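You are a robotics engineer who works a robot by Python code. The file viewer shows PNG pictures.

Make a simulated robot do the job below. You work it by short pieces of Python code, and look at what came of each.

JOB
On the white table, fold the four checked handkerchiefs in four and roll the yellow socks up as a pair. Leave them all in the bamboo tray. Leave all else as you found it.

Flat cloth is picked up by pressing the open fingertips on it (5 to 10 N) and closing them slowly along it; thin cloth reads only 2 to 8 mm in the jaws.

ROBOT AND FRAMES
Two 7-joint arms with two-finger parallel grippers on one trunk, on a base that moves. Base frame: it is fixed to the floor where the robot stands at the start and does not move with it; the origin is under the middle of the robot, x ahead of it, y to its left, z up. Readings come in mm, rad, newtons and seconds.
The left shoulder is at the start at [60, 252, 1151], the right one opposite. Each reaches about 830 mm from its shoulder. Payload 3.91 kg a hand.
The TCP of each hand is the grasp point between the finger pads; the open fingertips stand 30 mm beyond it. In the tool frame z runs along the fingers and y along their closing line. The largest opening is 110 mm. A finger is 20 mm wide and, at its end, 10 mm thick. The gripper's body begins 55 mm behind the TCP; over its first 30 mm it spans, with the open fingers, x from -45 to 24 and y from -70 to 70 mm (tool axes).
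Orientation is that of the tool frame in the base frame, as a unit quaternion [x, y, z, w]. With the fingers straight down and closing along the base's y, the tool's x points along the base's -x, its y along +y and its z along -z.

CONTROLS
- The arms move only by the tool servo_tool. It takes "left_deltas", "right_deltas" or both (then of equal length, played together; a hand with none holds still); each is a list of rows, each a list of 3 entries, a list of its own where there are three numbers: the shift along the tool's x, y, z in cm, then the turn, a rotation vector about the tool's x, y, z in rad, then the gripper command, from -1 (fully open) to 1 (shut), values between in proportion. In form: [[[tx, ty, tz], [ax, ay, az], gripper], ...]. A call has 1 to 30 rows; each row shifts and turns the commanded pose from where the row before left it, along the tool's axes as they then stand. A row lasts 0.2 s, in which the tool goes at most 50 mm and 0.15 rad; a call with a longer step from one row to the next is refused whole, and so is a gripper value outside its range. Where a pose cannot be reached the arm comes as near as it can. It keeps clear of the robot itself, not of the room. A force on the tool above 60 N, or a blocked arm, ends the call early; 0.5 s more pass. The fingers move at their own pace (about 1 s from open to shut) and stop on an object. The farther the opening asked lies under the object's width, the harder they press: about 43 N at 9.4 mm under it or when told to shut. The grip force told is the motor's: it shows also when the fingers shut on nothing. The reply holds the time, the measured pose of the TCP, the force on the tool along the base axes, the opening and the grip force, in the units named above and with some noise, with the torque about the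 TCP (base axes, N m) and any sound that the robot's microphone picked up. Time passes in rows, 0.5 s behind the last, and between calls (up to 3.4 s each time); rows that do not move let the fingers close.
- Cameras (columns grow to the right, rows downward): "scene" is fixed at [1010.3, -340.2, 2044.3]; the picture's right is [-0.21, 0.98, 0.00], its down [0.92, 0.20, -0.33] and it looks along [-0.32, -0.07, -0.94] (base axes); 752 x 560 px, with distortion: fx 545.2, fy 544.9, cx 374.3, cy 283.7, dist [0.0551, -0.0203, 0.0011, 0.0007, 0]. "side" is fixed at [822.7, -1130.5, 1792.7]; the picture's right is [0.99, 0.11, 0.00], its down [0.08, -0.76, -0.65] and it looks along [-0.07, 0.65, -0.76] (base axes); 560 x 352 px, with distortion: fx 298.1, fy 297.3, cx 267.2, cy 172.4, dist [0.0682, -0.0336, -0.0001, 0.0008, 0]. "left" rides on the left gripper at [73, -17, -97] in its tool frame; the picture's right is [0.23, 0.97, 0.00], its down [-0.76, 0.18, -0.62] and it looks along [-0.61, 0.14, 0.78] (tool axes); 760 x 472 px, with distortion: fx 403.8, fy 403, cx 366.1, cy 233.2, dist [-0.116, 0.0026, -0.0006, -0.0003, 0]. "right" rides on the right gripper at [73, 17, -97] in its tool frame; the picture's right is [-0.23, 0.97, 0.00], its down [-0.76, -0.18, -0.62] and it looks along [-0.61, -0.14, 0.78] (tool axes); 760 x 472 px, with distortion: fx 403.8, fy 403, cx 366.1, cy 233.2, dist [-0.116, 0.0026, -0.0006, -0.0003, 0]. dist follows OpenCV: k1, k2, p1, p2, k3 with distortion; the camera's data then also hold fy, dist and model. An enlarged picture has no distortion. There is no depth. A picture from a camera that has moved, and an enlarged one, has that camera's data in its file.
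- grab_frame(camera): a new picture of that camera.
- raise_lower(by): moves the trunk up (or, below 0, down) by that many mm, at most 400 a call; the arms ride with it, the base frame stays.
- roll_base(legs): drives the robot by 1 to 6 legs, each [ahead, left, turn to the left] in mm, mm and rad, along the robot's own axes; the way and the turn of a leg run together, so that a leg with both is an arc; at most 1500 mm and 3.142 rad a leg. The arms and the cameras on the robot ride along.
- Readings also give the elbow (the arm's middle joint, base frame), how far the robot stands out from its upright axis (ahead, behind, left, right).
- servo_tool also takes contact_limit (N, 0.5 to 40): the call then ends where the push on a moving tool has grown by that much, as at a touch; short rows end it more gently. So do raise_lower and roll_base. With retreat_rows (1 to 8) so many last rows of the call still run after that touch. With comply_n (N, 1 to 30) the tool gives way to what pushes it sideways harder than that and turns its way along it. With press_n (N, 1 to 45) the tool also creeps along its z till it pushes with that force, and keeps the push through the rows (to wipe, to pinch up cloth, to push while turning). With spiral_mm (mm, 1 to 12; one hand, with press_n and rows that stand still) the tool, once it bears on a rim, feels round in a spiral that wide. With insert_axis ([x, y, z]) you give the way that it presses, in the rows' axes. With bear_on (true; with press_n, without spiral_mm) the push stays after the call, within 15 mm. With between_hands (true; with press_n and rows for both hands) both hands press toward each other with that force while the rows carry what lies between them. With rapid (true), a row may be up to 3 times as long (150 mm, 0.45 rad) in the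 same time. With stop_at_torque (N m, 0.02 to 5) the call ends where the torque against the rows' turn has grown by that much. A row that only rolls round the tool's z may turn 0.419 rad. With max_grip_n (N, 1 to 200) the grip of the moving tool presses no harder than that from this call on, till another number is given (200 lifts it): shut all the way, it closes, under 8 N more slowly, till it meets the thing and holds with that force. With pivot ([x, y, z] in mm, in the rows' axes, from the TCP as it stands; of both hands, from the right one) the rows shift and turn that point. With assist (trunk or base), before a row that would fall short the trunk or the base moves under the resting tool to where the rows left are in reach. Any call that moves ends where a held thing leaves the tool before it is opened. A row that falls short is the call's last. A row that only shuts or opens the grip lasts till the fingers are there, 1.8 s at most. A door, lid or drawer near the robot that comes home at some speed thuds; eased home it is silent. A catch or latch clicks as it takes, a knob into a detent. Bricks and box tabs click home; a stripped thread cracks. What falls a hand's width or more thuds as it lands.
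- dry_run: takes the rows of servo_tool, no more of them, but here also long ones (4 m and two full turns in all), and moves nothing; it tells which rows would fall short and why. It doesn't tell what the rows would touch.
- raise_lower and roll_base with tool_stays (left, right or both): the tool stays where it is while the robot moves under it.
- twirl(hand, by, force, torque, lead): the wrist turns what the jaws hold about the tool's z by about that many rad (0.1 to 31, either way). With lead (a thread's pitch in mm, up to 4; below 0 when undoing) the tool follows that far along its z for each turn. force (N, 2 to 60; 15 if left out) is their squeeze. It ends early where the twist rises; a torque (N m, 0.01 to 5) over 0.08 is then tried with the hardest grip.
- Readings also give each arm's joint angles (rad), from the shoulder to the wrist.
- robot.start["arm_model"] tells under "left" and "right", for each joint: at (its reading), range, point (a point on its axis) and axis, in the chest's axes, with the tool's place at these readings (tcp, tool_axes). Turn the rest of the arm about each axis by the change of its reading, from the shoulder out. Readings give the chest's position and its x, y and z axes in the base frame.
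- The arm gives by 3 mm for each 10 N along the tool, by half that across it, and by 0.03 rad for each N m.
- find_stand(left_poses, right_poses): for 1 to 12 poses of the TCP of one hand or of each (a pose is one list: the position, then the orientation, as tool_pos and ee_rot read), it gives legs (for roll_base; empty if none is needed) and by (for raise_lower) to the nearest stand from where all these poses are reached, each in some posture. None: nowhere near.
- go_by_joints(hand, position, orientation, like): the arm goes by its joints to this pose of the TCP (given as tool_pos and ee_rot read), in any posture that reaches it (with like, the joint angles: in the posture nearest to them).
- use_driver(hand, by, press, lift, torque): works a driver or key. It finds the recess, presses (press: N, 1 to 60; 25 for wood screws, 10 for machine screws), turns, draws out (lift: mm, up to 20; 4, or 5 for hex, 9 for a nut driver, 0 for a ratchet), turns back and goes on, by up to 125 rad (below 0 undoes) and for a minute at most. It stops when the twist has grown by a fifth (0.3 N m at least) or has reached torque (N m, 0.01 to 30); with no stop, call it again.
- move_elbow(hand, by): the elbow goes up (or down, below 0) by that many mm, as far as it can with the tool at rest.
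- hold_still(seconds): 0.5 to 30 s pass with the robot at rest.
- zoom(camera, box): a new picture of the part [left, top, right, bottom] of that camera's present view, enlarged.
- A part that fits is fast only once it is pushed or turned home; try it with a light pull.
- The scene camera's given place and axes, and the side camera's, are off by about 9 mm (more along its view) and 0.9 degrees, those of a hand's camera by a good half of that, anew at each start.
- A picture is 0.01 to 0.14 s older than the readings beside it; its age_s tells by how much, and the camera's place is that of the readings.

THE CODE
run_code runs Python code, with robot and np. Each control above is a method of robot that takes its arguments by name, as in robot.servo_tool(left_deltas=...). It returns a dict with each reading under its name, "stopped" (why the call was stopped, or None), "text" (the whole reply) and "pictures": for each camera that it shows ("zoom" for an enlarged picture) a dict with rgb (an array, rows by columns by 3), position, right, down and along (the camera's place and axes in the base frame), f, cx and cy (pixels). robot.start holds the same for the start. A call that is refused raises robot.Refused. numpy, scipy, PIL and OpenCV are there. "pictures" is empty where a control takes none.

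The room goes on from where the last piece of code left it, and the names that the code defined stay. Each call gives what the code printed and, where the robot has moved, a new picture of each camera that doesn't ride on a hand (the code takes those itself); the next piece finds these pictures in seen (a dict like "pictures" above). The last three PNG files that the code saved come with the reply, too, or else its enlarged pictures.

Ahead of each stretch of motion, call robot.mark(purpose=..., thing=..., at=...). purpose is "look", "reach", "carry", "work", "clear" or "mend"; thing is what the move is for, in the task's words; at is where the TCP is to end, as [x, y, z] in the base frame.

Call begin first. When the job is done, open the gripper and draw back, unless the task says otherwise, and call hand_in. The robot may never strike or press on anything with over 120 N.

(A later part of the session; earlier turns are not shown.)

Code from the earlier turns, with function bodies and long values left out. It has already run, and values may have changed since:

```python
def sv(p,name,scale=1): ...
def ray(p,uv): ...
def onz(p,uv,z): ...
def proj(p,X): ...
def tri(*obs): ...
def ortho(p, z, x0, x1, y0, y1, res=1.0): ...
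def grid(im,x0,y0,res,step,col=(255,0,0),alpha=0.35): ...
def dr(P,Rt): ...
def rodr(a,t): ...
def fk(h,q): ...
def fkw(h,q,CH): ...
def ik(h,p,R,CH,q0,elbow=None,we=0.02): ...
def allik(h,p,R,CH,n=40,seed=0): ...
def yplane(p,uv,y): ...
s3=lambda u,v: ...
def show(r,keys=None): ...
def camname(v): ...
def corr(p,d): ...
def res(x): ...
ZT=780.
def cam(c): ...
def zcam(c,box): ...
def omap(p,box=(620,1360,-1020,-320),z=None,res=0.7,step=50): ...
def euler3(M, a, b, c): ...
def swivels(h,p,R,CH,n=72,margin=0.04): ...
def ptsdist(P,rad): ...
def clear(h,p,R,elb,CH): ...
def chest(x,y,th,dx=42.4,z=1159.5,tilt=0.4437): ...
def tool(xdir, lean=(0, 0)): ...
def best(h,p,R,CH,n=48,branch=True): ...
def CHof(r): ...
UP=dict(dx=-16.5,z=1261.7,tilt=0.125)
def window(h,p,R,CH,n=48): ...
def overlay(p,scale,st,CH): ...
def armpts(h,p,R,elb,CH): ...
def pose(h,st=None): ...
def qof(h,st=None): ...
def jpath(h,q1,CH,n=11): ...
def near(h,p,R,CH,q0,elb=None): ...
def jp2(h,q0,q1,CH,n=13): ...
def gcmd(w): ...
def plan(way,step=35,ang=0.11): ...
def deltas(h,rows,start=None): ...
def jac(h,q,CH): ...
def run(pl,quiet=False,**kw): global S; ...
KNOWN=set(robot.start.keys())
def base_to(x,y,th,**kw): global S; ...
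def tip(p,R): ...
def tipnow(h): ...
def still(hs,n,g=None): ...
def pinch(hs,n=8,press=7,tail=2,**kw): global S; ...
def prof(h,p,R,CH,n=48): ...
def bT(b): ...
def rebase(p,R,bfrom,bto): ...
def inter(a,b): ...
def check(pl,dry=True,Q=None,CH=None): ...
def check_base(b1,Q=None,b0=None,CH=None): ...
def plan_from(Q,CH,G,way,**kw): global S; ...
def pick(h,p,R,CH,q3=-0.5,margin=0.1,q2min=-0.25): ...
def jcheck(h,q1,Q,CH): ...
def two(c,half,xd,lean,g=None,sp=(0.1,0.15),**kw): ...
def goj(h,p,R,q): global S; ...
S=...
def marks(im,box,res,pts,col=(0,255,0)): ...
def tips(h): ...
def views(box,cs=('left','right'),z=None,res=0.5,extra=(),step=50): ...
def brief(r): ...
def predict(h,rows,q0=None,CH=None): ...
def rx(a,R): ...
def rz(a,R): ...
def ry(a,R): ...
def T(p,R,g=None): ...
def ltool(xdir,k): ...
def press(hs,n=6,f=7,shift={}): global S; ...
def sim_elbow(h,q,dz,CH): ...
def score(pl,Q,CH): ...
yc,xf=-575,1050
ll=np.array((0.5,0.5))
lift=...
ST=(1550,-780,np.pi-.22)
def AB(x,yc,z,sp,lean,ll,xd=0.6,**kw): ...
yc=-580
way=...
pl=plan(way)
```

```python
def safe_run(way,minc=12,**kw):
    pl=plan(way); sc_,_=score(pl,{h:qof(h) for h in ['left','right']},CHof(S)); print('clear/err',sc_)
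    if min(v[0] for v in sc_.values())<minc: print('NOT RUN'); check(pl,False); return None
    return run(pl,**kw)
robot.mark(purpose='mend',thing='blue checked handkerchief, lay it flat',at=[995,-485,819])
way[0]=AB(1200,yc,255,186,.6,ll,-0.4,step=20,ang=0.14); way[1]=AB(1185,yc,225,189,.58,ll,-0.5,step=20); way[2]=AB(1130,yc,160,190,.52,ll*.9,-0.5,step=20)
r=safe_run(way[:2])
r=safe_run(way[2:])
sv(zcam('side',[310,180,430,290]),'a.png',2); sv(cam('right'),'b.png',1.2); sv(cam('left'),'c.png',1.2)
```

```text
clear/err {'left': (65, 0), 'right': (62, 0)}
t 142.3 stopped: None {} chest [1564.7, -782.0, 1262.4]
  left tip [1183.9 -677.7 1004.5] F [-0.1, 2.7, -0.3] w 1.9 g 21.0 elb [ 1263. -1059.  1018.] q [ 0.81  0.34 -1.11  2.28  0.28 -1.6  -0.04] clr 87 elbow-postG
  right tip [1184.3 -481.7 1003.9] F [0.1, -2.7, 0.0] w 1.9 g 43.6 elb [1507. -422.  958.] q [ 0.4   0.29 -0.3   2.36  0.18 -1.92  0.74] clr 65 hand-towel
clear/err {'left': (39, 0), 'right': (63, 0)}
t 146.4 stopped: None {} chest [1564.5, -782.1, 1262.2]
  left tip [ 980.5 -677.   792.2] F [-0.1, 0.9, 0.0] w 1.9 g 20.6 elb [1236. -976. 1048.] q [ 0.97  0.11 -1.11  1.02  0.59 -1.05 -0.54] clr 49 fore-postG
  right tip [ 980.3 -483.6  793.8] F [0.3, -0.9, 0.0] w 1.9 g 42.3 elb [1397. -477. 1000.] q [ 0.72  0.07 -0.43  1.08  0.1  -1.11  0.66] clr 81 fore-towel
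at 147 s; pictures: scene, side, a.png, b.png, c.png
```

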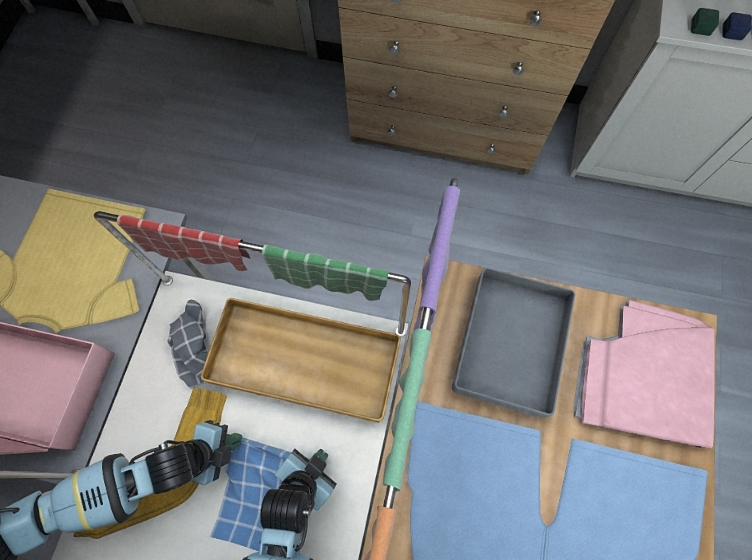

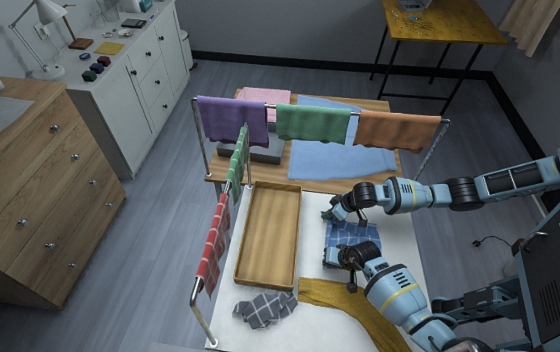

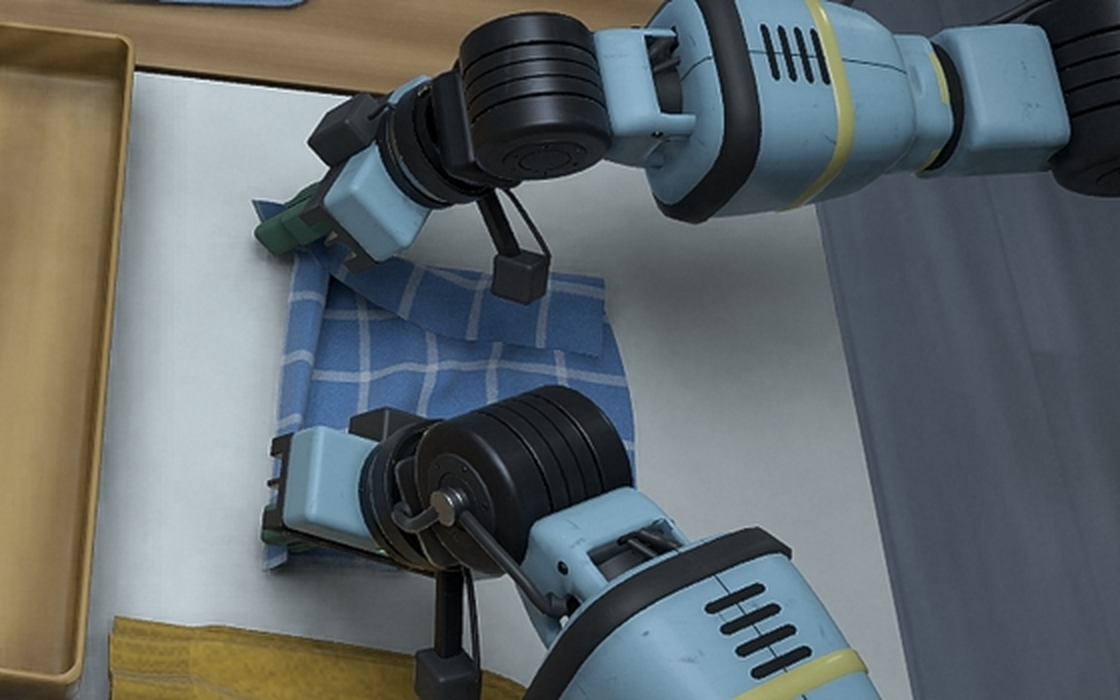

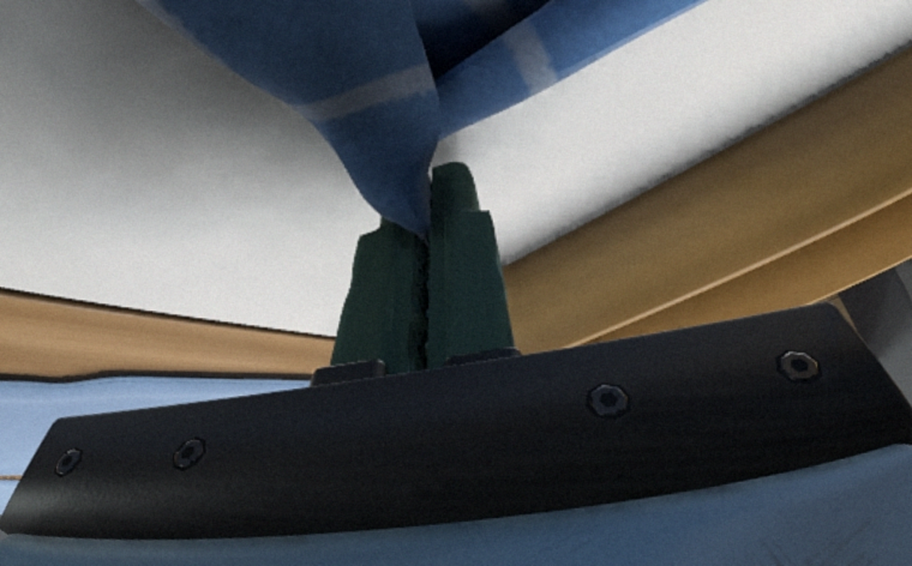

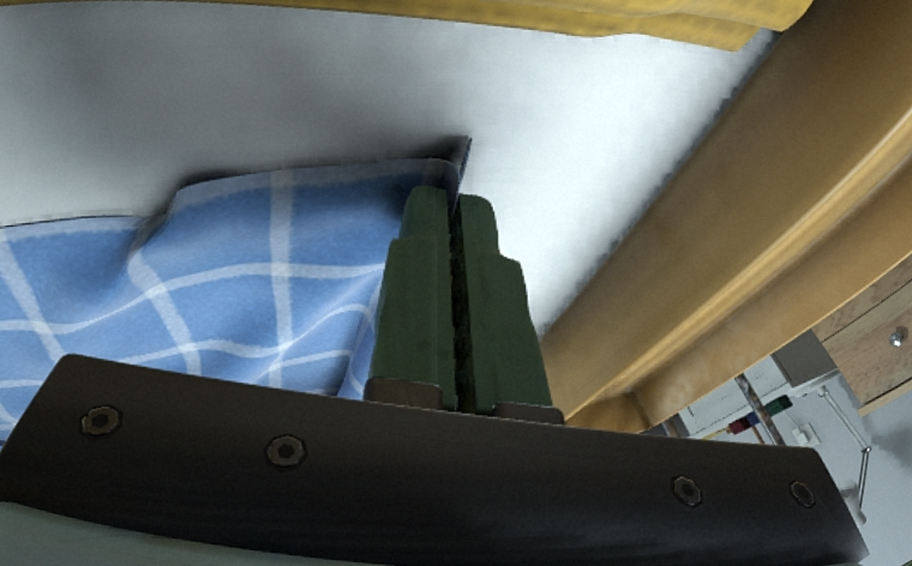

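```python
w=AB(950,yc,11,190,.5,(.35,.25),-0.5,step=15)
w2={h:(w[h][0]+[0,0,3],None,gcmd(22)) for h in ['left','right']}
w3={h:(w[h][0]+[4,0,40],None,None) for h in ['left','right']}; w3['n']=2
RF=tool(0.0,(-0.25,0))
w4={'left':T((1080,-720,860),tool(-np.pi/2,(-0.2,0.2)),gcmd(40)),'right':T((1150,-520,860),RF,gcmd(30))}
r=safe_run([w,w2,w3,w4])
box=(900,1250,-740,-400)
sv(np.hstack([omap(zcam('side',[300,180,430,290]),box,res=0.5),omap(zcam('scene',[190,410,370,560]),box,res=0.5)]),'a.png'); sv(cam('right'),'b.png',1.2); sv(cam('left'),'c.png',1.2)
```

```text
clear/err {'left': (25, 0), 'right': (59, 0)}
t 149.7 stopped: None {} chest [1564.1, -782.1, 1262.2]
  left tip [1079.4 -720.5  859.4] F [-0.2, 0.2, -0.2] w 40.0 g 0.1 elb [ 1238. -1050.  1042.] q [ 0.91  0.32 -1.09  1.61  0.71 -1.47 -0.32] clr 25 fore-postG
  right tip [1150.2 -519.9  859.5] F [0.0, -0.1, 0.0] w 28.9 g 0.0 elb [1479. -421.  969.] q [ 0.49  0.29 -0.5   1.84  0.37 -1.76  0.37] clr 61 fore-postW
at 150 s; pictures: scene, side, a.png, b.png, c.png
```

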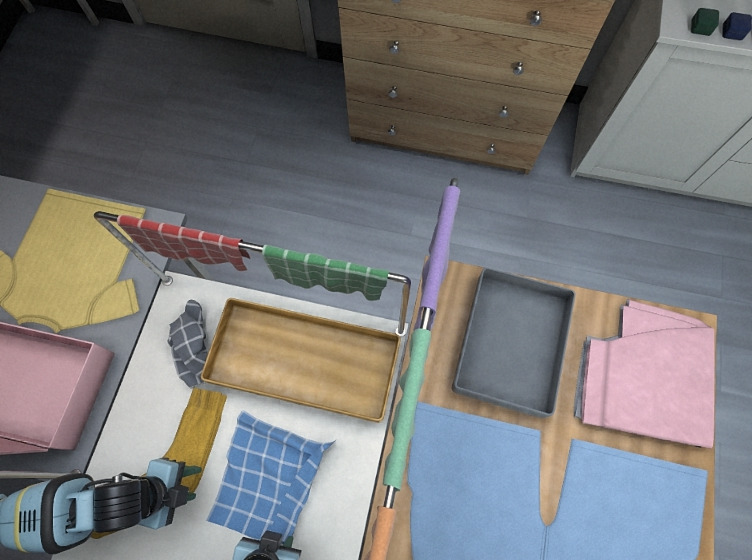

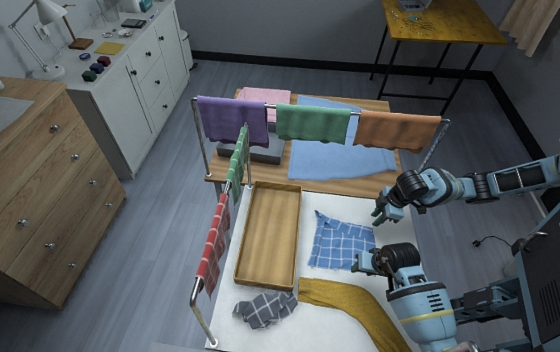

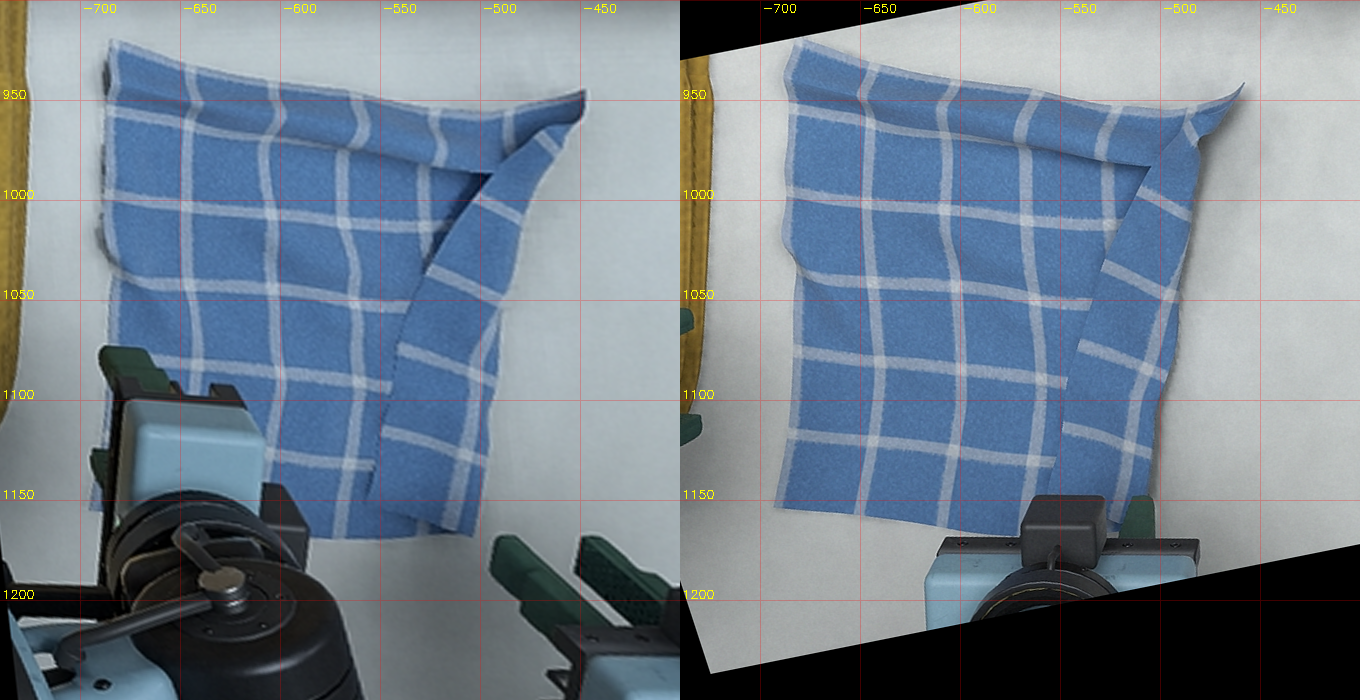

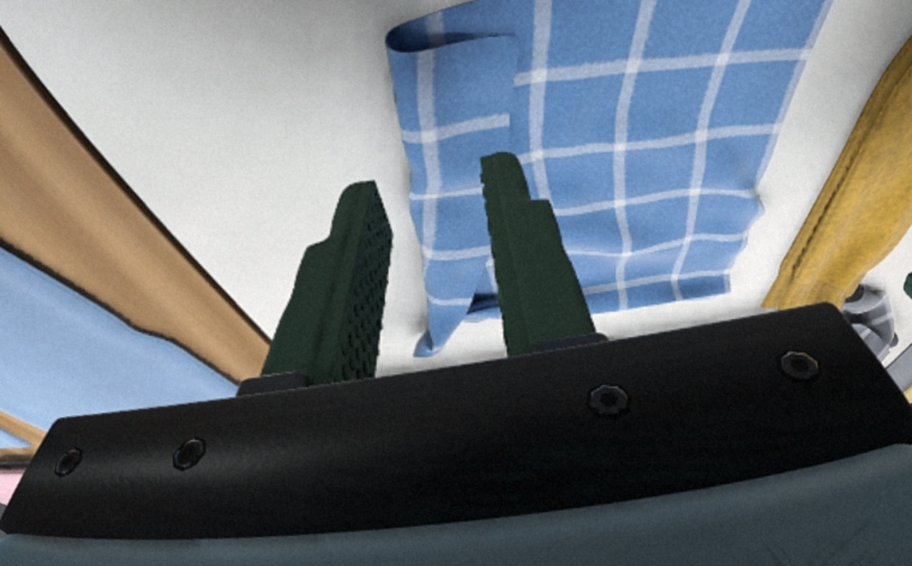

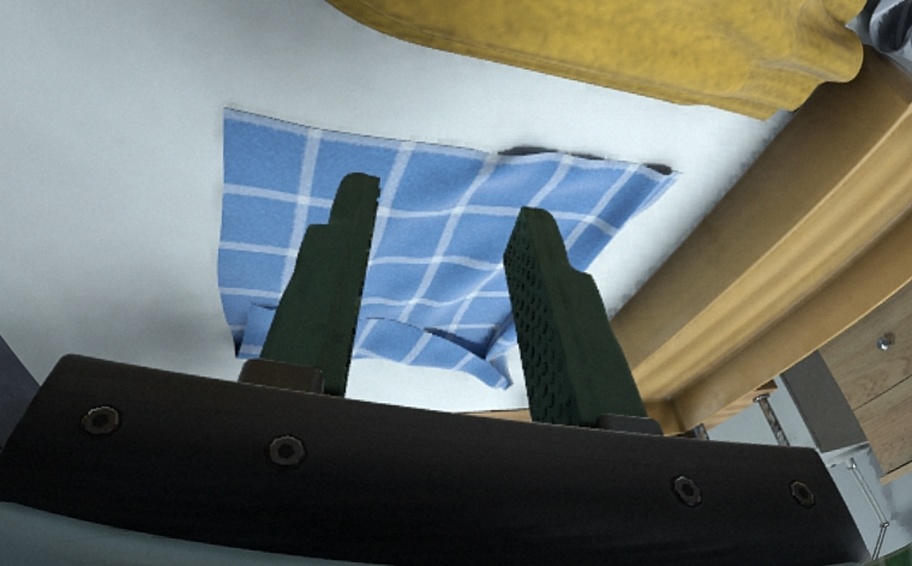

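```python
def XY(c,half,ll,lr,g=None,**kw):
    """left hand far (camera away), right hand near (camera toward robot), closing along y"""
    c=np.array(c,float); hv=np.array([half[0],half[1],0.]); a=np.arctan2(half[1],half[0])
    Rl=tool(a+np.pi,ll); Rr=tool(a,lr)
    return dict(left=T(c-hv,Rl,g),right=T(c+hv,Rr,g),**kw)
HX=(73,1.5)
CH=CHof(S)
for ll_,lr_ in [((0,0),(-0.3,0)),((-0.1,0),(-0.35,0)),((0.1,0),(-0.3,0))]:
    w=XY((1065,-566,ZT),HX,ll_,lr_); print(ll_,prof('left',*w['left'][:2],CH),'|',prof('right',*w['right'][:2],CH))
for ST in [(1500,-790,np.pi-.3),(1480,-800,np.pi-.45),(1470,-780,np.pi-.35),(1500,-760,np.pi-.35)]:
    CH=chest(*ST,**UP); w=XY((1065,-566,ZT),HX,(-0.05,0),(-0.33,0)); print(ST,prof('left',*w['left'][:2],CH),'|',prof('right',*w['right'][:2],CH))
    a=pick('left',*w['left'][:2],CH,-0.9); b=pick('right',*w['right'][:2],CH,-0.4)
    if a and b: print(a[0],inter(armpts('left',*w['left'][:2],a[1],CH),armpts('right',*w['right'][:2],b[1],CH)))
```

```text
(0, 0)  | -0.1:171 -0.2:159 -0.2:148 -0.3:136 -0.4:124 -0.5:110 -0.6:95 -0.7:80 -0.8:66 -1.0:54 -1.1:41 -1.2:27 -1.4:16 -1.5:6
(-0.1, 0)  | -0.1:172 -0.2:161 -0.2:149 -0.3:137 -0.4:125 -0.5:113 -0.6:97 -0.7:82 -0.8:68 -1.0:55 -1.1:44 -1.2:30 -1.4:18 -1.5:8
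(0.1, 0)  | -0.1:171 -0.2:159 -0.2:148 -0.3:136 -0.4:124 -0.5:110 -0.6:95 -0.7:80 -0.8:66 -1.0:54 -1.1:41 -1.2:27 -1.4:16 -1.5:6
(1500, -790, 2.8415926535897933)  | -0.1:176 -0.2:169 -0.3:156 -0.4:144 -0.4:131 -0.5:118 -0.6:103 -0.7:87 -0.9:72 -1.0:58 -1.1:45 -1.2:30 -1.4:17 -1.5:5
(1480, -800, 2.691592653589793) -0.5:119 -0.6:117 -0.7:115 -0.8:113 -1.0:111 -1.1:110 -1.2:109 -1.3:108 -1.5:107 -1.6:106 | -0.2:176 -0.3:170 -0.4:158 -0.5:145 -0.6:133 -0.7:121 -0.8:108 -0.9:92 -1.0:78 -1.1:65 -1.3:53 -1.4:42 -1.5:29
[ 1.16 -0.25 -1.15  0.37  0.82 -1.25 -2.05] 67.8862336170098
(1470, -780, 2.791592653589793) -0.9:125 -1.1:124 -1.2:123 -1.3:121 -1.4:121 -1.6:120 | -0.2:176 -0.2:172 -0.3:159 -0.4:146 -0.5:133 -0.6:120 -0.7:104 -0.8:87 -0.9:71 -1.0:57 -1.1:43 -1.3:26 -1.4:11 -1.6:0
(1500, -760, 2.791592653589793)  | -0.3:167 -0.3:155 -0.4:143 -0.5:130 -0.6:118 -0.7:103 -0.8:87 -0.9:72 -1.0:58 -1.1:45 -1.3:30 -1.4:15 -1.5:3
at 150 s; pictures: none, as the robot has not moved
```

```python
def XY(c,half,ll,lr,roll=0,g=None,**kw):
    c=np.array(c,float); hv=np.array([half[0],half[1],0.]); a=np.arctan2(half[1],half[0])
    Rl=rx(roll,tool(a+np.pi,ll)); Rr=rx(roll,tool(a,lr))
    return dict(left=T(c-hv,Rl,g),right=T(c+hv,Rr,g),**kw)
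b0=S['robot x, y, heading']; LL=(-0.12,0); LR=(-0.3,0)
for ST in [(1485,-795,np.pi-.4),(1490,-790,np.pi-.35)]:
    print(ST)
    w0=XY((1085,-590,ZT+55),HX,LL,LR)
    aL=rebase(*w0['left'][:2],ST,b0); aR=rebase(*w0['right'][:2],ST,b0)
    pl=plan([{'left':(*aL,gcmd(40)),'right':(*aR,gcmd(40)),'ang':.14}]); Q=check(pl,False)
    CH2=check_base(ST,Q)
    way=[XY((1065,-566,ZT),HX,LL,LR),XY((1065,-566,ZT+45),HX,LL,LR),XY((1075,-545,ZT+100),HX,LL,LR,0.1),XY((1085,-515,ZT+128),HX,LL,LR,0.2)]+[XY((1085,-515-d,ZT+z),HX,LL,LR,l) for d,z,l in [(5,112,.2),(30,97,.25),(58,76,.3),(86,50,.35),(114,28,.4),(140,15,.45),(152,11,.45)]]
    check(plan_from(Q,CH2,None,way),False,Q,CH2)
```

```text
(1485, -795, 2.741592653589793)
left 11 rows; min clear 22 elbow-postG @6; max err 0; end q [ 1.21  0.02 -1.41  1.02  0.96 -1.42 -1.71] elb [1206. -935. 1108.]
right 11 rows; min clear 67 fore-postW @0; max err 0; end q [ 0.4   0.2  -0.73  1.93  0.23 -1.7   0.39] elb [1502. -463.  948.]
  arms apart 61 @6
base move left min 31 elbow-postG end 47 [1016. -591.  865.]
base move right min 121 fore-postW end 121 [1167. -588.  864.]
left 18 rows; min clear -56 elbow-postG @15; max err 0; end q [ 0.95  0.49 -1.32  1.5   0.88 -0.94 -1.69] elb [ 1119. -1053.  1056.]
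right 18 rows; min clear 79 fore-postW @7; max err 0; end q [ 0.47 -0.03 -1.15  1.58 -0.24 -1.81  0.58] elb [1447. -544.  952.]
  arms apart 56 @1
(1490, -790, 2.791592653589793)
left 11 rows; min clear 24 elbow-postG @5; max err 0; end q [ 1.21 -0.05 -1.42  0.94  0.96 -1.4  -1.77] elb [1211. -915. 1112.]
right 11 rows; min clear 67 fore-postW @0; max err 0; end q [ 0.38  0.22 -0.71  1.95  0.22 -1.71  0.42] elb [1508. -458.  947.]
  arms apart 59 @6
base move left min 49 elbow-postG end 55 [1016. -592.  865.]
base move right min 116 fore-postW end 116 [1167. -588.  864.]
left 18 rows; min clear -53 upper-postG @17; max err 4; end q [ 1.5   0.35 -2.17  1.45  1.19 -0.46 -1.35] elb [ 1074. -1001.  1182.]
right 18 rows; min clear 74 fore-postW @7; max err 0; end q [ 0.47 -0.02 -1.13  1.59 -0.24 -1.83  0.61] elb [1441. -539.  952.]
  arms apart 48 @1
at 150 s; pictures: none, as the robot has not moved
```

```python
def SP(c,a,half,l_in,r_in,back=0,g=None,**kw):
    """hands on a line at heading a (from left hand to right hand), cameras outward; l_in/r_in: lean along the line; back: lean away from the laying direction"""
    c=np.array(c,float); u=np.array([np.cos(a),np.sin(a),0.]); n=np.array([np.sin(a),-np.cos(a),0.])
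    M=rodr(u,back) if True else None
    Rl=tool(a+np.pi,u[:2]*l_in); Rr=tool(a,u[:2]*r_in)
    if (M@np.array([0,0,-1.]))@n>0: M=M.T
    return dict(left=T(c-u*half,M@Rl,g),right=T(c+u*half,M@Rr,g),**kw)
def layrows(c,a,half,li,ri,b0=0.12,b1=0.5,prof_=[(5,112),(30,97),(58,76),(86,50),(114,28),(140,15),(155,11)]):
    n=np.array([np.sin(a),-np.cos(a),0.])
    return [SP(np.array([c[0],c[1],ZT+z])+n*d,a,half,li,ri,b0+(b1-b0)*min(1,d/140),step=16) for d,z in prof_]
for ST in [(1490,-790,np.pi-.35),(1500,-770,np.pi-.3),(1480,-770,np.pi-.3)]:
    print(ST)
    w0=SP((1085,-590,ZT+55),0.02,73,-.18,-.33)
    aL=rebase(*w0['left'][:2],ST,b0); aR=rebase(*w0['right'][:2],ST,b0)
    pl=plan([{'left':(*aL,gcmd(40)),'right':(*aR,gcmd(40)),'ang':.14}]); Q=check(pl,False)
    CH2=check_base(ST,Q); Q['left']=sim_elbow('left',Q['left'],-80,CH2)
    way=[SP((1065,-566,ZT),.02,73,-.18,-.33),SP((1065,-566,ZT+45),.02,73,-.18,-.33),SP((1065,-560,ZT+100),.1,73,-.15,-.3),SP((1060,-550,ZT+128),.5,73,-.05,-.15,.05),SP((1050,-540,ZT+128),.9,73,0.05,-.02,.1),SP((1045,-530,ZT+128),1.3,73,.12,.05,.12)]+layrows((1045,-530),1.3,73,.12,.05)
    check(plan_from(Q,CH2,None,way),False,Q,CH2)
```

```text
(1490, -790, 2.791592653589793)
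left 11 rows; min clear 24 elbow-postG @5; max err 0; end q [ 1.21 -0.04 -1.45  0.99  0.91 -1.4  -1.71] elb [1210. -919. 1110.]
right 11 rows; min clear 67 fore-postW @0; max err 0; end q [ 0.36  0.23 -0.71  1.97  0.21 -1.68  0.42] elb [1515. -456.  945.]
  arms apart 57 @6
base move left min 45 elbow-postG end 52 [1017. -591.  865.]
base move right min 117 fore-postW end 117 [1168. -588.  863.]
left 34 rows; min clear -36 elbow-postG @29; max err 0; end q [ 1.02  0.2  -1.79  1.79  0.33 -1.43  0.27] elb [1145. -970. 1049.]
right 34 rows; min clear -11 fore-towel @19; max err 0; end q [ 0.4   0.67 -1.04  2.08  0.12 -1.39 -0.5 ] elb [1548. -341.  999.]
  arms apart 49 @1
(1500, -770, 2.8415926535897933)
left 11 rows; min clear 24 elbow-postG @5; max err 0; end q [ 1.22 -0.04 -1.45  0.98  0.92 -1.38 -1.76] elb [1211. -916. 1112.]
right 11 rows; min clear 68 fore-postW @0; max err 0; end q [ 0.35  0.21 -0.71  1.96  0.17 -1.69  0.46] elb [1514. -462.  944.]
  arms apart 55 @6
base move left min 53 elbow-postG end 60 [1017. -591.  865.]
base move right min 108 fore-postW end 108 [1168. -588.  863.]
left 34 rows; min clear 13 elbow-postG @22; max err 1; end q [ 1.43  0.04 -2.24  1.81  0.55 -1.19  0.68] elb [1120. -903. 1156.]
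right 34 rows; min clear -23 fore-postW @17; max err 0; end q [ 0.4   0.65 -1.05  2.08  0.09 -1.44 -0.44] elb [1533. -324.  994.]
  arms apart 43 @0
(1480, -770, 2.8415926535897933)
left 11 rows; min clear 25 elbow-postG @5; max err 0; end q [ 1.21 -0.02 -1.47  1.07  0.91 -1.41 -1.69] elb [1210. -923. 1107.]
right 11 rows; min clear 68 fore-postW @0; max err 0; end q [ 0.31  0.23 -0.72  2.03  0.16 -1.7   0.48] elb [1531. -457.  941.]
  arms apart 55 @6
base move left min 41 elbow-postG end 49 [1017. -591.  865.]
base move right min 105 fore-postW end 105 [1168. -588.  863.]
left 34 rows; min clear 44 elbow-postG @21; max err 0; end q [ 0.42  0.17 -1.19  1.84 -0.09 -1.51 -0.36] elb [ 1288. -1001.   945.]
right 34 rows; min clear -32 fore-postW @17; max err 0; end q [ 0.36  0.68 -1.06  2.13  0.06 -1.44 -0.42] elb [1528. -320.  996.]
  arms apart 48 @0
at 150 s; pictures: none, as the robot has not moved
```

```python
RS=tool(0.5,(-0.2,0.02))
way=[{'right':T((1060,-555,830),RS,gcmd(12))},{'right':T((1032,-556,800),RS,1.)},{'right':T((1030,-556,785.5),RS)},{'right':T((1042,-510,785),RS),'step':12},{'right':T((1090,-487,785),RS),'step':14},{'right':T((1150,-465,786),RS),'step':14},{'right':T((1165,-455,815),RS),'step':20}]
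check(plan(way),False)
```

```text
right 23 rows; min clear 4 fore-postW @22; max err 0; end q [ 0.51  0.51 -0.6   1.74  0.55 -1.59 -0.11] elb [1498. -357.  993.]
  arms apart 77 @4
at 150 s; pictures: none, as the robot has not moved
```

```python
robot.mark(purpose='mend',thing='blue checked handkerchief, open the flap',at=[1170,-458,845])
r=robot.move_elbow(hand='right',by=-30); S=r; brief(r)
r=safe_run(way,20)
box=(900,1250,-740,-400)
sv(np.hstack([omap(zcam('side',[300,180,430,290]),box,res=0.5),omap(zcam('scene',[190,410,370,560]),box,res=0.5)]),'a.png'); sv(cam('right'),'b.png',1.2); sv(cam('left'),'c.png',1.2)
```

```text
t 150.7 stopped: None {} chest [1564.5, -782.0, 1262.1]
  left tip [1079.4 -719.7  859.8] F [-0.3, 0.2, -0.2] w 40.0 g 0.0 elb [ 1238. -1050.  1042.] q [ 0.92  0.32 -1.09  1.61  0.71 -1.47 -0.32] clr 25 fore-postG
  right tip [1149.4 -520.   859. ] F [0.2, -0.1, 0.0] w 28.9 g 0.1 elb [1485. -469.  952.] q [ 0.43  0.14 -0.35  1.83  0.21 -1.81  0.19] clr 83 fore-towel
clear/err {'right': (21, 0)}
t 155.8 stopped: None {} chest [1564.5, -782.1, 1262.1]
  left tip [1079.5 -720.   859.4] F [-0.4, 0.3, -0.1] w 40.0 g 0.1 elb [ 1238. -1050.  1042.] q [ 0.92  0.32 -1.09  1.61  0.71 -1.47 -0.32] clr 25 fore-postG
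  right tip [1165.3 -454.1  815.3] F [0.1, -0.2, 0.0] w 0.0 g 33.5 elb [1505. -397.  969.] q [ 0.43  0.38 -0.42  1.74  0.41 -1.67 -0.26] clr 21 fore-postW
at 156 s; pictures: scene, side, a.png, b.png, c.png
```

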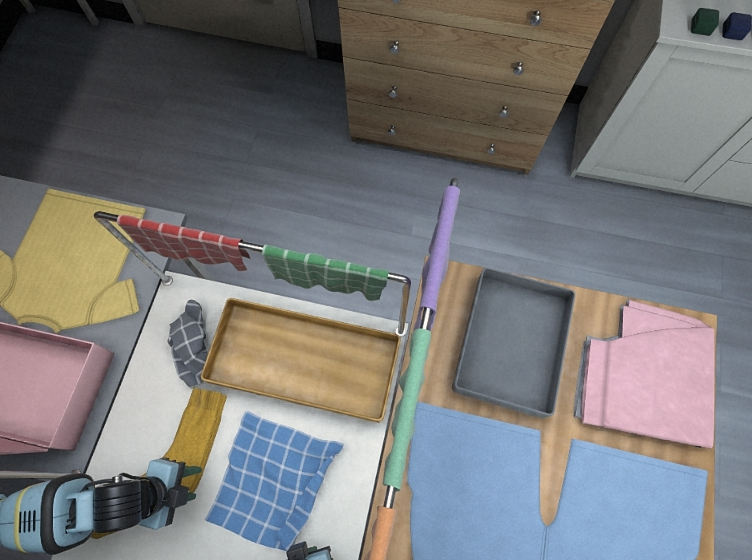

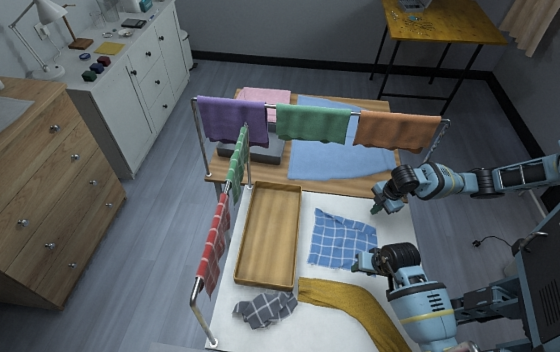

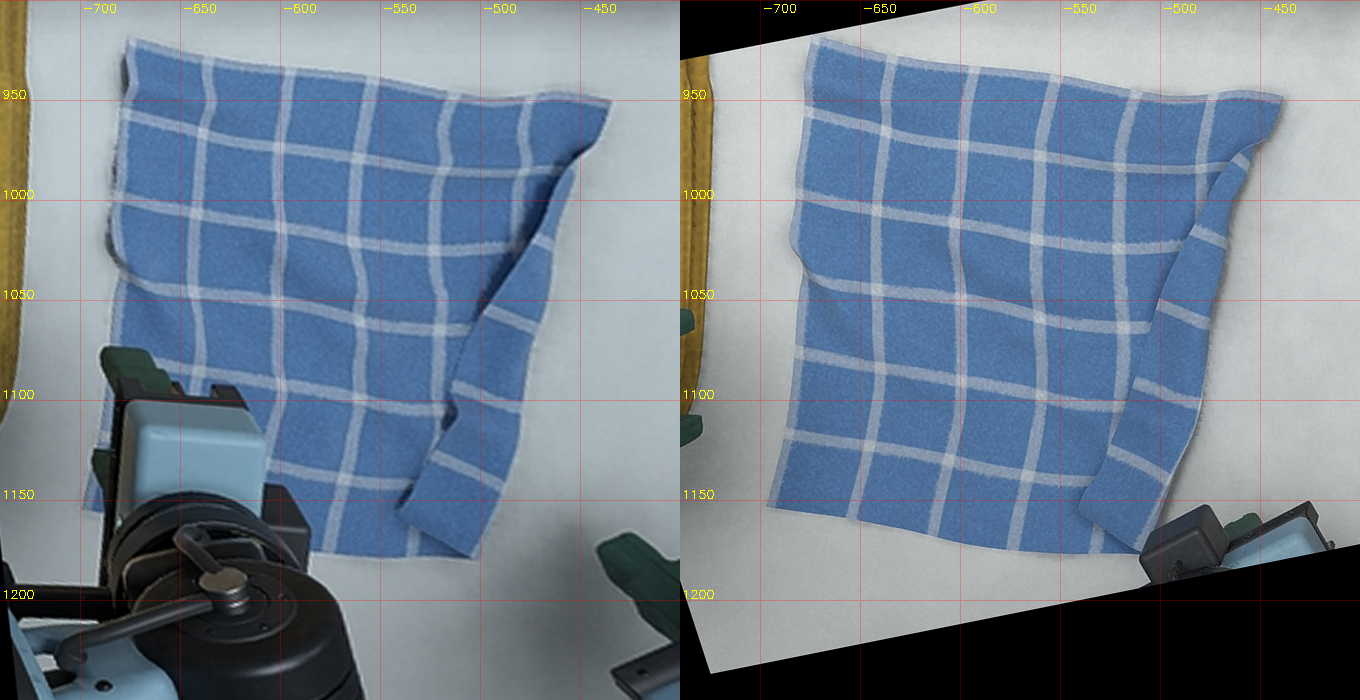

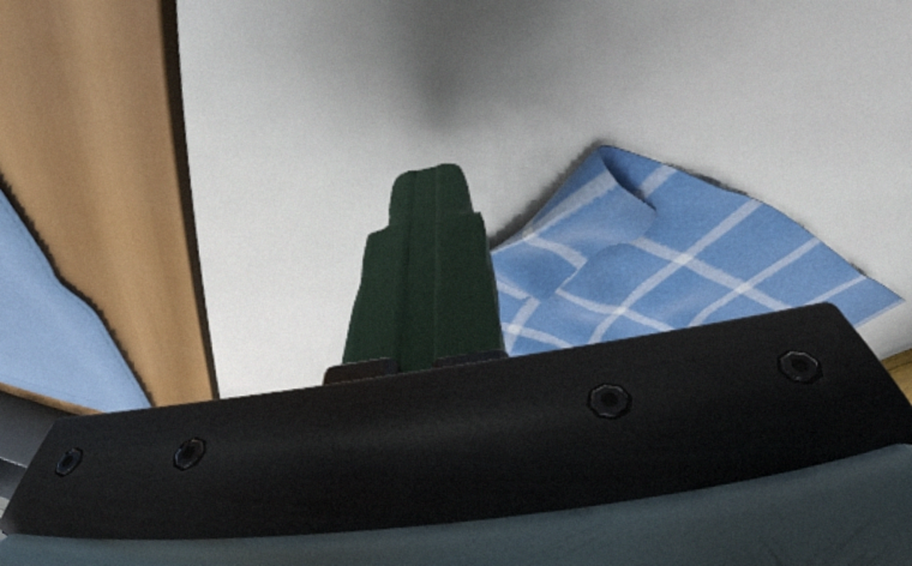

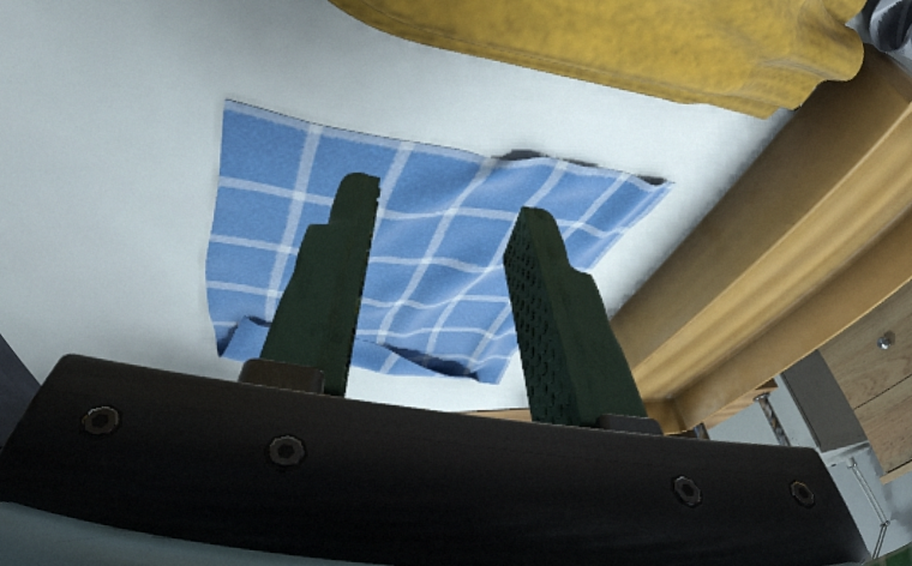

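```python
RA=ltool(-np.pi/2-0.1,0.2)
RS=tool(0.3,(-0.2,0.0))
way=[{'left':T((1045,-665,815),RA),'right':T((1150,-520,815),RS)},{'left':T((1041,-655,790),RA),'right':T((1138,-552,803),RS),'step':20}]
r=safe_run(way,15)
press(['left'],n=5,f=5)
print(S['left_torque'])
way=[{'right':T((1137,-553,783.6),RS),'step':12},{'right':T((1142,-500,783.2),RS),'step':9},{'right':T((1146,-462,783.2),RS),'step':9},{'right':T((1146,-452,790),RS),'step':9},{'right':T((1130,-470,825),RS),'step':20}]
r=safe_run(way,15)
box=(900,1250,-740,-400)
sv(np.hstack([omap(zcam('side',[300,180,430,290]),box,res=0.5),omap(zcam('scene',[190,410,370,560]),box,res=0.5)]),'a.png'); sv(cam('right'),'b.png',1.2); sv(cam('left'),'c.png',1.2)
```

```text
clear/err {'left': (28, 0), 'right': (38, 0)}
t 157.3 stopped: None {} chest [1564.4, -782.0, 1262.1]
  left tip [1041.1 -654.3  790.8] F [-0.1, 0.2, 0.0] w 40.0 g 0.0 elb [1232. -928. 1070.] q [ 1.04 -0.03 -1.07  0.8   0.92 -1.28 -0.77] clr 66 elbow-postG
  right tip [1137.5 -552.4  803.5] F [0.2, -0.2, -0.2] w 0.0 g 33.7 elb [1471. -468.  958.] q [ 0.48  0.15 -0.51  1.63  0.24 -1.67  0.01] clr 96 fore-postW
t 158.6 stopped: None {'left_mean force': [-0.21, -0.01, 0.39], 'right_mean force': [0.25, -0.25, 0.07]} chest [1564.9, -782.0, 1262.3]
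  left tip [1040.9 -653.3  781.6] F [0.0, -0.8, 3.1] w 40.0 g 0.0 elb [1235. -921. 1071.] q [ 1.04 -0.05 -1.07  0.74  0.91 -1.26 -0.79] clr 73 elbow-postG
  right tip [1137.7 -552.5  803.7] F [0.2, -0.3, 0.1] w 0.0 g 33.1 elb [1471. -468.  958.] q [ 0.47  0.15 -0.51  1.63  0.24 -1.67  0.01] clr 96 fore-postW
[-0.04, -0.04, 0.0]
clear/err {'right': (22, 0)}
t 162.6 stopped: None {} chest [1564.9, -782.0, 1262.4]
  left tip [1041.  -653.1  781.5] F [0.2, -0.2, 3.4] w 40.0 g 0.2 elb [1235. -921. 1071.] q [ 1.04 -0.06 -1.07  0.74  0.91 -1.25 -0.79] clr 73 elbow-postG
  right tip [1129.5 -470.2  825.2] F [0.4, -0.3, -0.1] w 0.0 g 33.4 elb [1472. -424.  971.] q [ 0.51  0.27 -0.39  1.63  0.36 -1.69 -0.12] clr 37 fore-postW
at 163 s; pictures: scene, side, a.png, b.png, c.png
```

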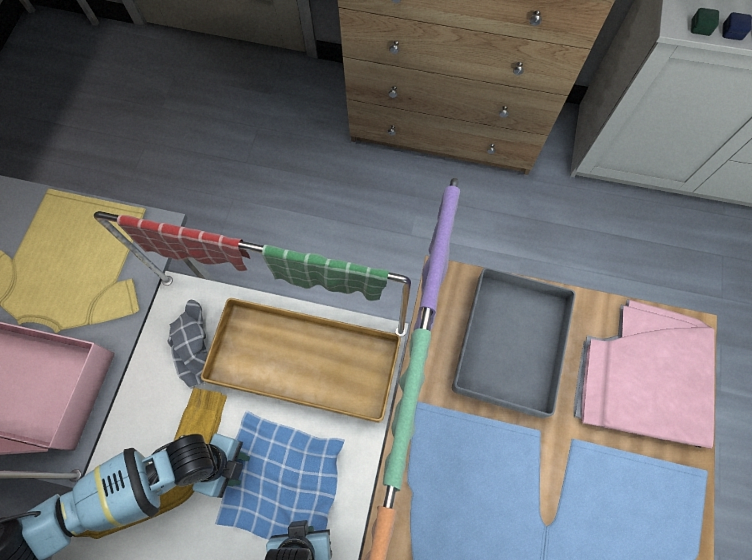

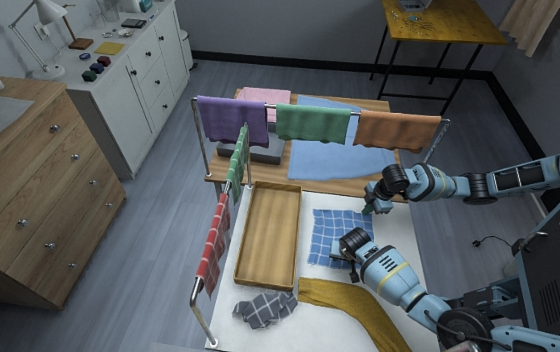

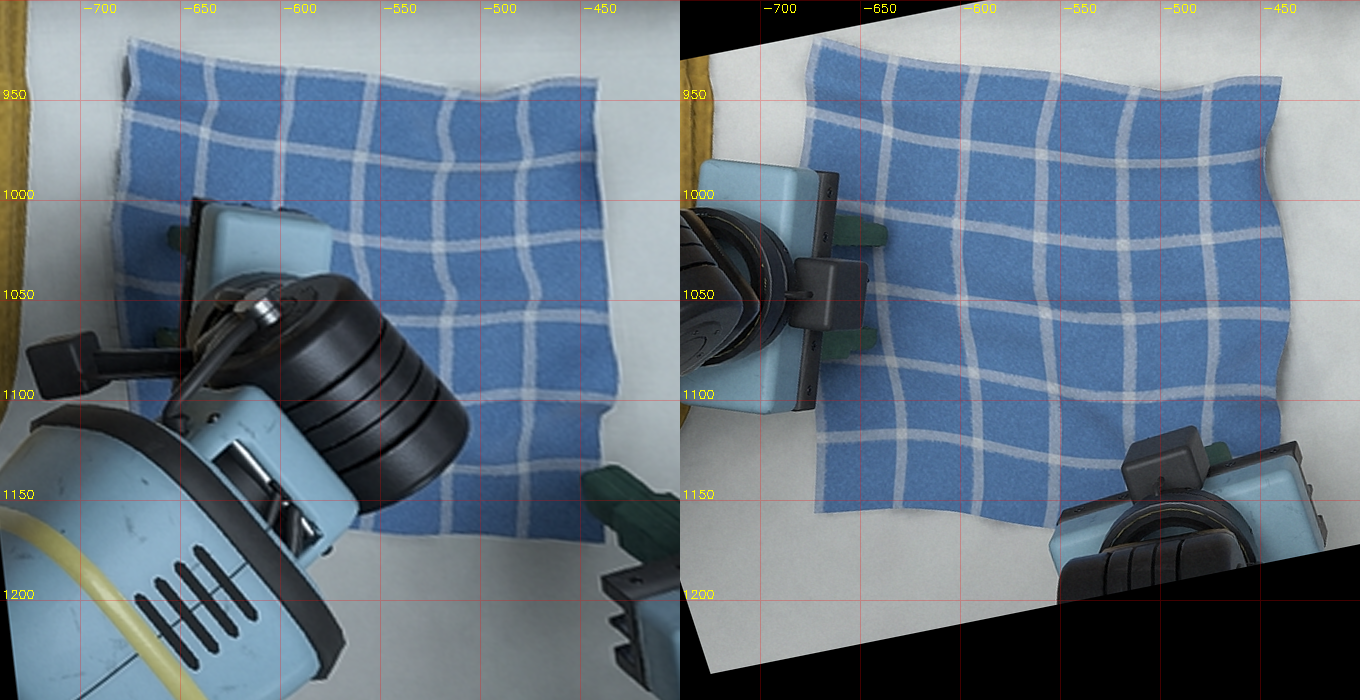

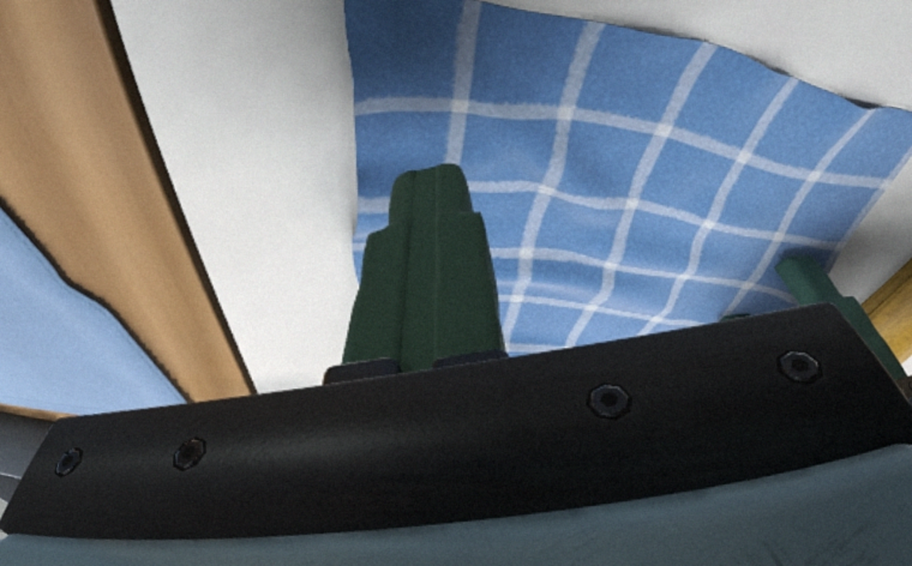

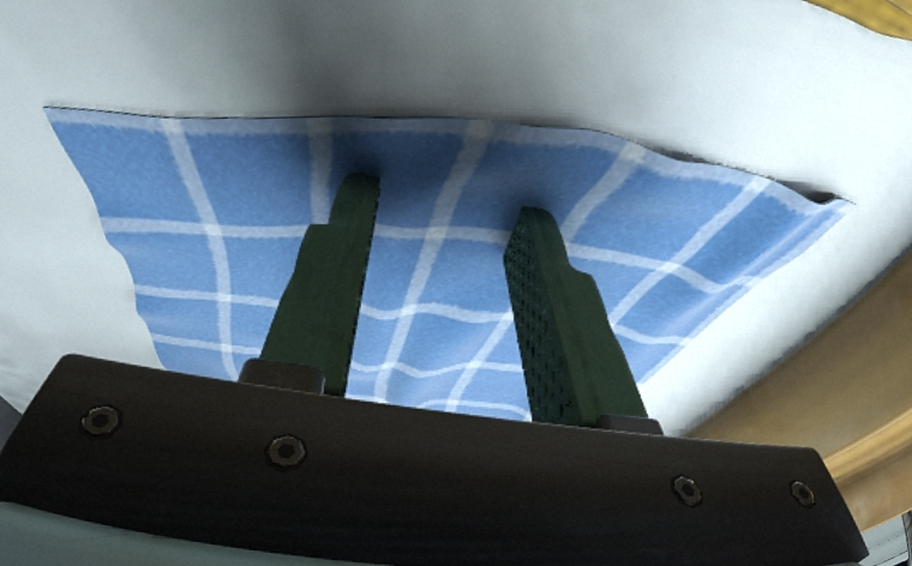

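```python
def H2(c,half,back=0,sl=0.2,sr=0.05,g=None,rin=True,**kw):
    c=np.array(c,float); hv=np.array([half[0],half[1],0.]); u=hv/np.linalg.norm(hv); a=np.arctan2(u[1],u[0])
    M=rodr(u,back)
    Rl=M@tool(a+np.pi,u[:2]*sl); Rr=M@tool(a+np.pi if rin else a,u[:2]*sr)
    return dict(left=T(c-hv,Rl,g),right=T(c+hv,Rr,g),**kw)
HB=(7,93.5); cB=np.array([1048,-559.5,ZT]); print(H2(cB,HB,0.3)['left'][1][:,2])
for rin in [True,False]:
    w=H2(cB+[0,0,12],HB,rin=rin)
    pl=plan([{'right':(w['right'][0]+[20,0,30],w['right'][1],gcmd(40)),'ang':.14},{'right':w['right']}]); Q=check(pl,False)
    fw=[H2(cB+[0,0,45],HB,0,rin=rin),H2(cB+[0,-5,90],HB,0.08,rin=rin),H2(cB+[-15,-10,128],HB,0.15,rin=rin)]
    lw=[H2(cB+[-15+d,-10,z],HB,b,rin=rin,step=16) for d,z,b in [(5,112,.15),(30,97,.22),(58,76,.3),(86,50,.38),(114,28,.45),(140,15,.5),(155,11,.5)]]
    check(plan_from(Q,CHof(S),None,fw+lw),False,Q)
```

```text
[-0.27  0.22 -0.94]
right 16 rows; min clear 42 fore-postW @0; max err 0; end q [ 0.83 -0.14  0.05  0.9  -0.19 -1.61  1.48] elb [1359. -525. 1029.]
  arms apart 72 @15
left 22 rows; min clear 23 elbow-postG @5; max err 0; end q [ 0.73  0.22 -1.39  1.7   0.15 -1.38 -0.06] elb [ 1291. -1023.   992.]
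right 22 rows; min clear 77 fore-towel @1; max err 0; end q [ 0.05  0.12 -0.18  1.95  0.02 -1.36  1.66] elb [1603. -497.  928.]
  arms apart 71 @2
right 11 rows; min clear 14 fore-towel @5; max err 0; end q [ 0.95  0.19 -0.75  0.9   0.6  -1.53 -1.29] elb [1357. -433. 1053.]
  arms apart 108 @0
left 22 rows; min clear 23 elbow-postG @5; max err 0; end q [ 0.73  0.22 -1.39  1.7   0.15 -1.38 -0.06] elb [ 1291. -1023.   992.]
right 22 rows; min clear 6 fore-towel @10; max err 0; end q [ 0.31  0.63 -0.72  1.95  0.24 -1.28 -0.86] elb [1566. -340.  988.]
  arms apart 118 @0
at 163 s; pictures: none, as the robot has not moved
```

```python
def brief(r):
    print('t',r['time_s'],'stopped:',r['stopped'],{k:v for k,v in r.items() if k not in KNOWN and 'allow a turn' not in k and 'mean force' not in k})
    CH=CHof(r)
    for h in ['left','right']:
        p,R=pose(h,r); c=clear(h,p,R,np.array(r[h+'_elbow']),CH)
        print(' ',h,'tip',(p+30*R[:,2]).round(1),'F',r[h+'_contact_force'],'Mx_tool %.2f'%(R[:,0]@np.array(r[h+'_torque'])),'w',r[h+'_grip_width'],'g',r[h+'_grip_force'],'elb',np.round(r[h+'_elbow']),'q',np.array(r[h+'_joint angles']),'clr %.0f %s'%c)
w=H2(cB+[0,0,11],HB)
robot.mark(purpose='reach',thing='blue checked handkerchief',at=list(w['right'][0]))
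safe_run([{'right':(w['right'][0]+[15,0,30],w['right'][1],gcmd(40)),'ang':.14},{'right':w['right'],'step':20}],quiet=True)
robot.mark(purpose='work',thing='blue checked handkerchief, first fold',at=list(w['right'][0]))
press(['left','right'])
pinch(['left','right'],n=4,tail=1)
sv(cam('right'),'b.png',1.0); sv(cam('left'),'c.png',1.0); sv(omap(zcam('scene',[190,410,370,560]),box,res=0.5),'a.png')
```

```text
clear/err {'right': (42, 0)}
t 167.9 stopped: None {}
  left tip [1041.1 -653.1  781.5] F [-0.8, -0.9, 8.6] Mx_tool 0.05 w 40.0 g 0.0 elb [1235. -920. 1072.] q [ 1.04 -0.06 -1.07  0.73  0.92 -1.25 -0.8 ] clr 73 elbow-postG
  right tip [1055.3 -465.2  781.5] F [1.4, -0.1, 6.7] Mx_tool -0.01 w 40.0 g 0.1 elb [1357. -523. 1031.] q [ 0.84 -0.14  0.06  0.85 -0.19 -1.57  1.48] clr 80 fore-towel
t 175.2 stopped: None {}
  left tip [1042.2 -651.5  781.4] F [0.9, 0.6, 4.9] Mx_tool 0.06 w 2.2 g 5.5 elb [1235. -918. 1072.] q [ 1.04 -0.07 -1.07  0.72  0.91 -1.26 -0.8 ] clr 74 elbow-postG
  right tip [1054.5 -465.3  781.4] F [1.7, -0.9, 8.8] Mx_tool 0.01 w 2.2 g 5.2 elb [1356. -523. 1032.] q [ 0.84 -0.14  0.06  0.85 -0.19 -1.56  1.48] clr 79 fore-towel
at 175 s; pictures: scene, side, b.png, c.png, a.png
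```

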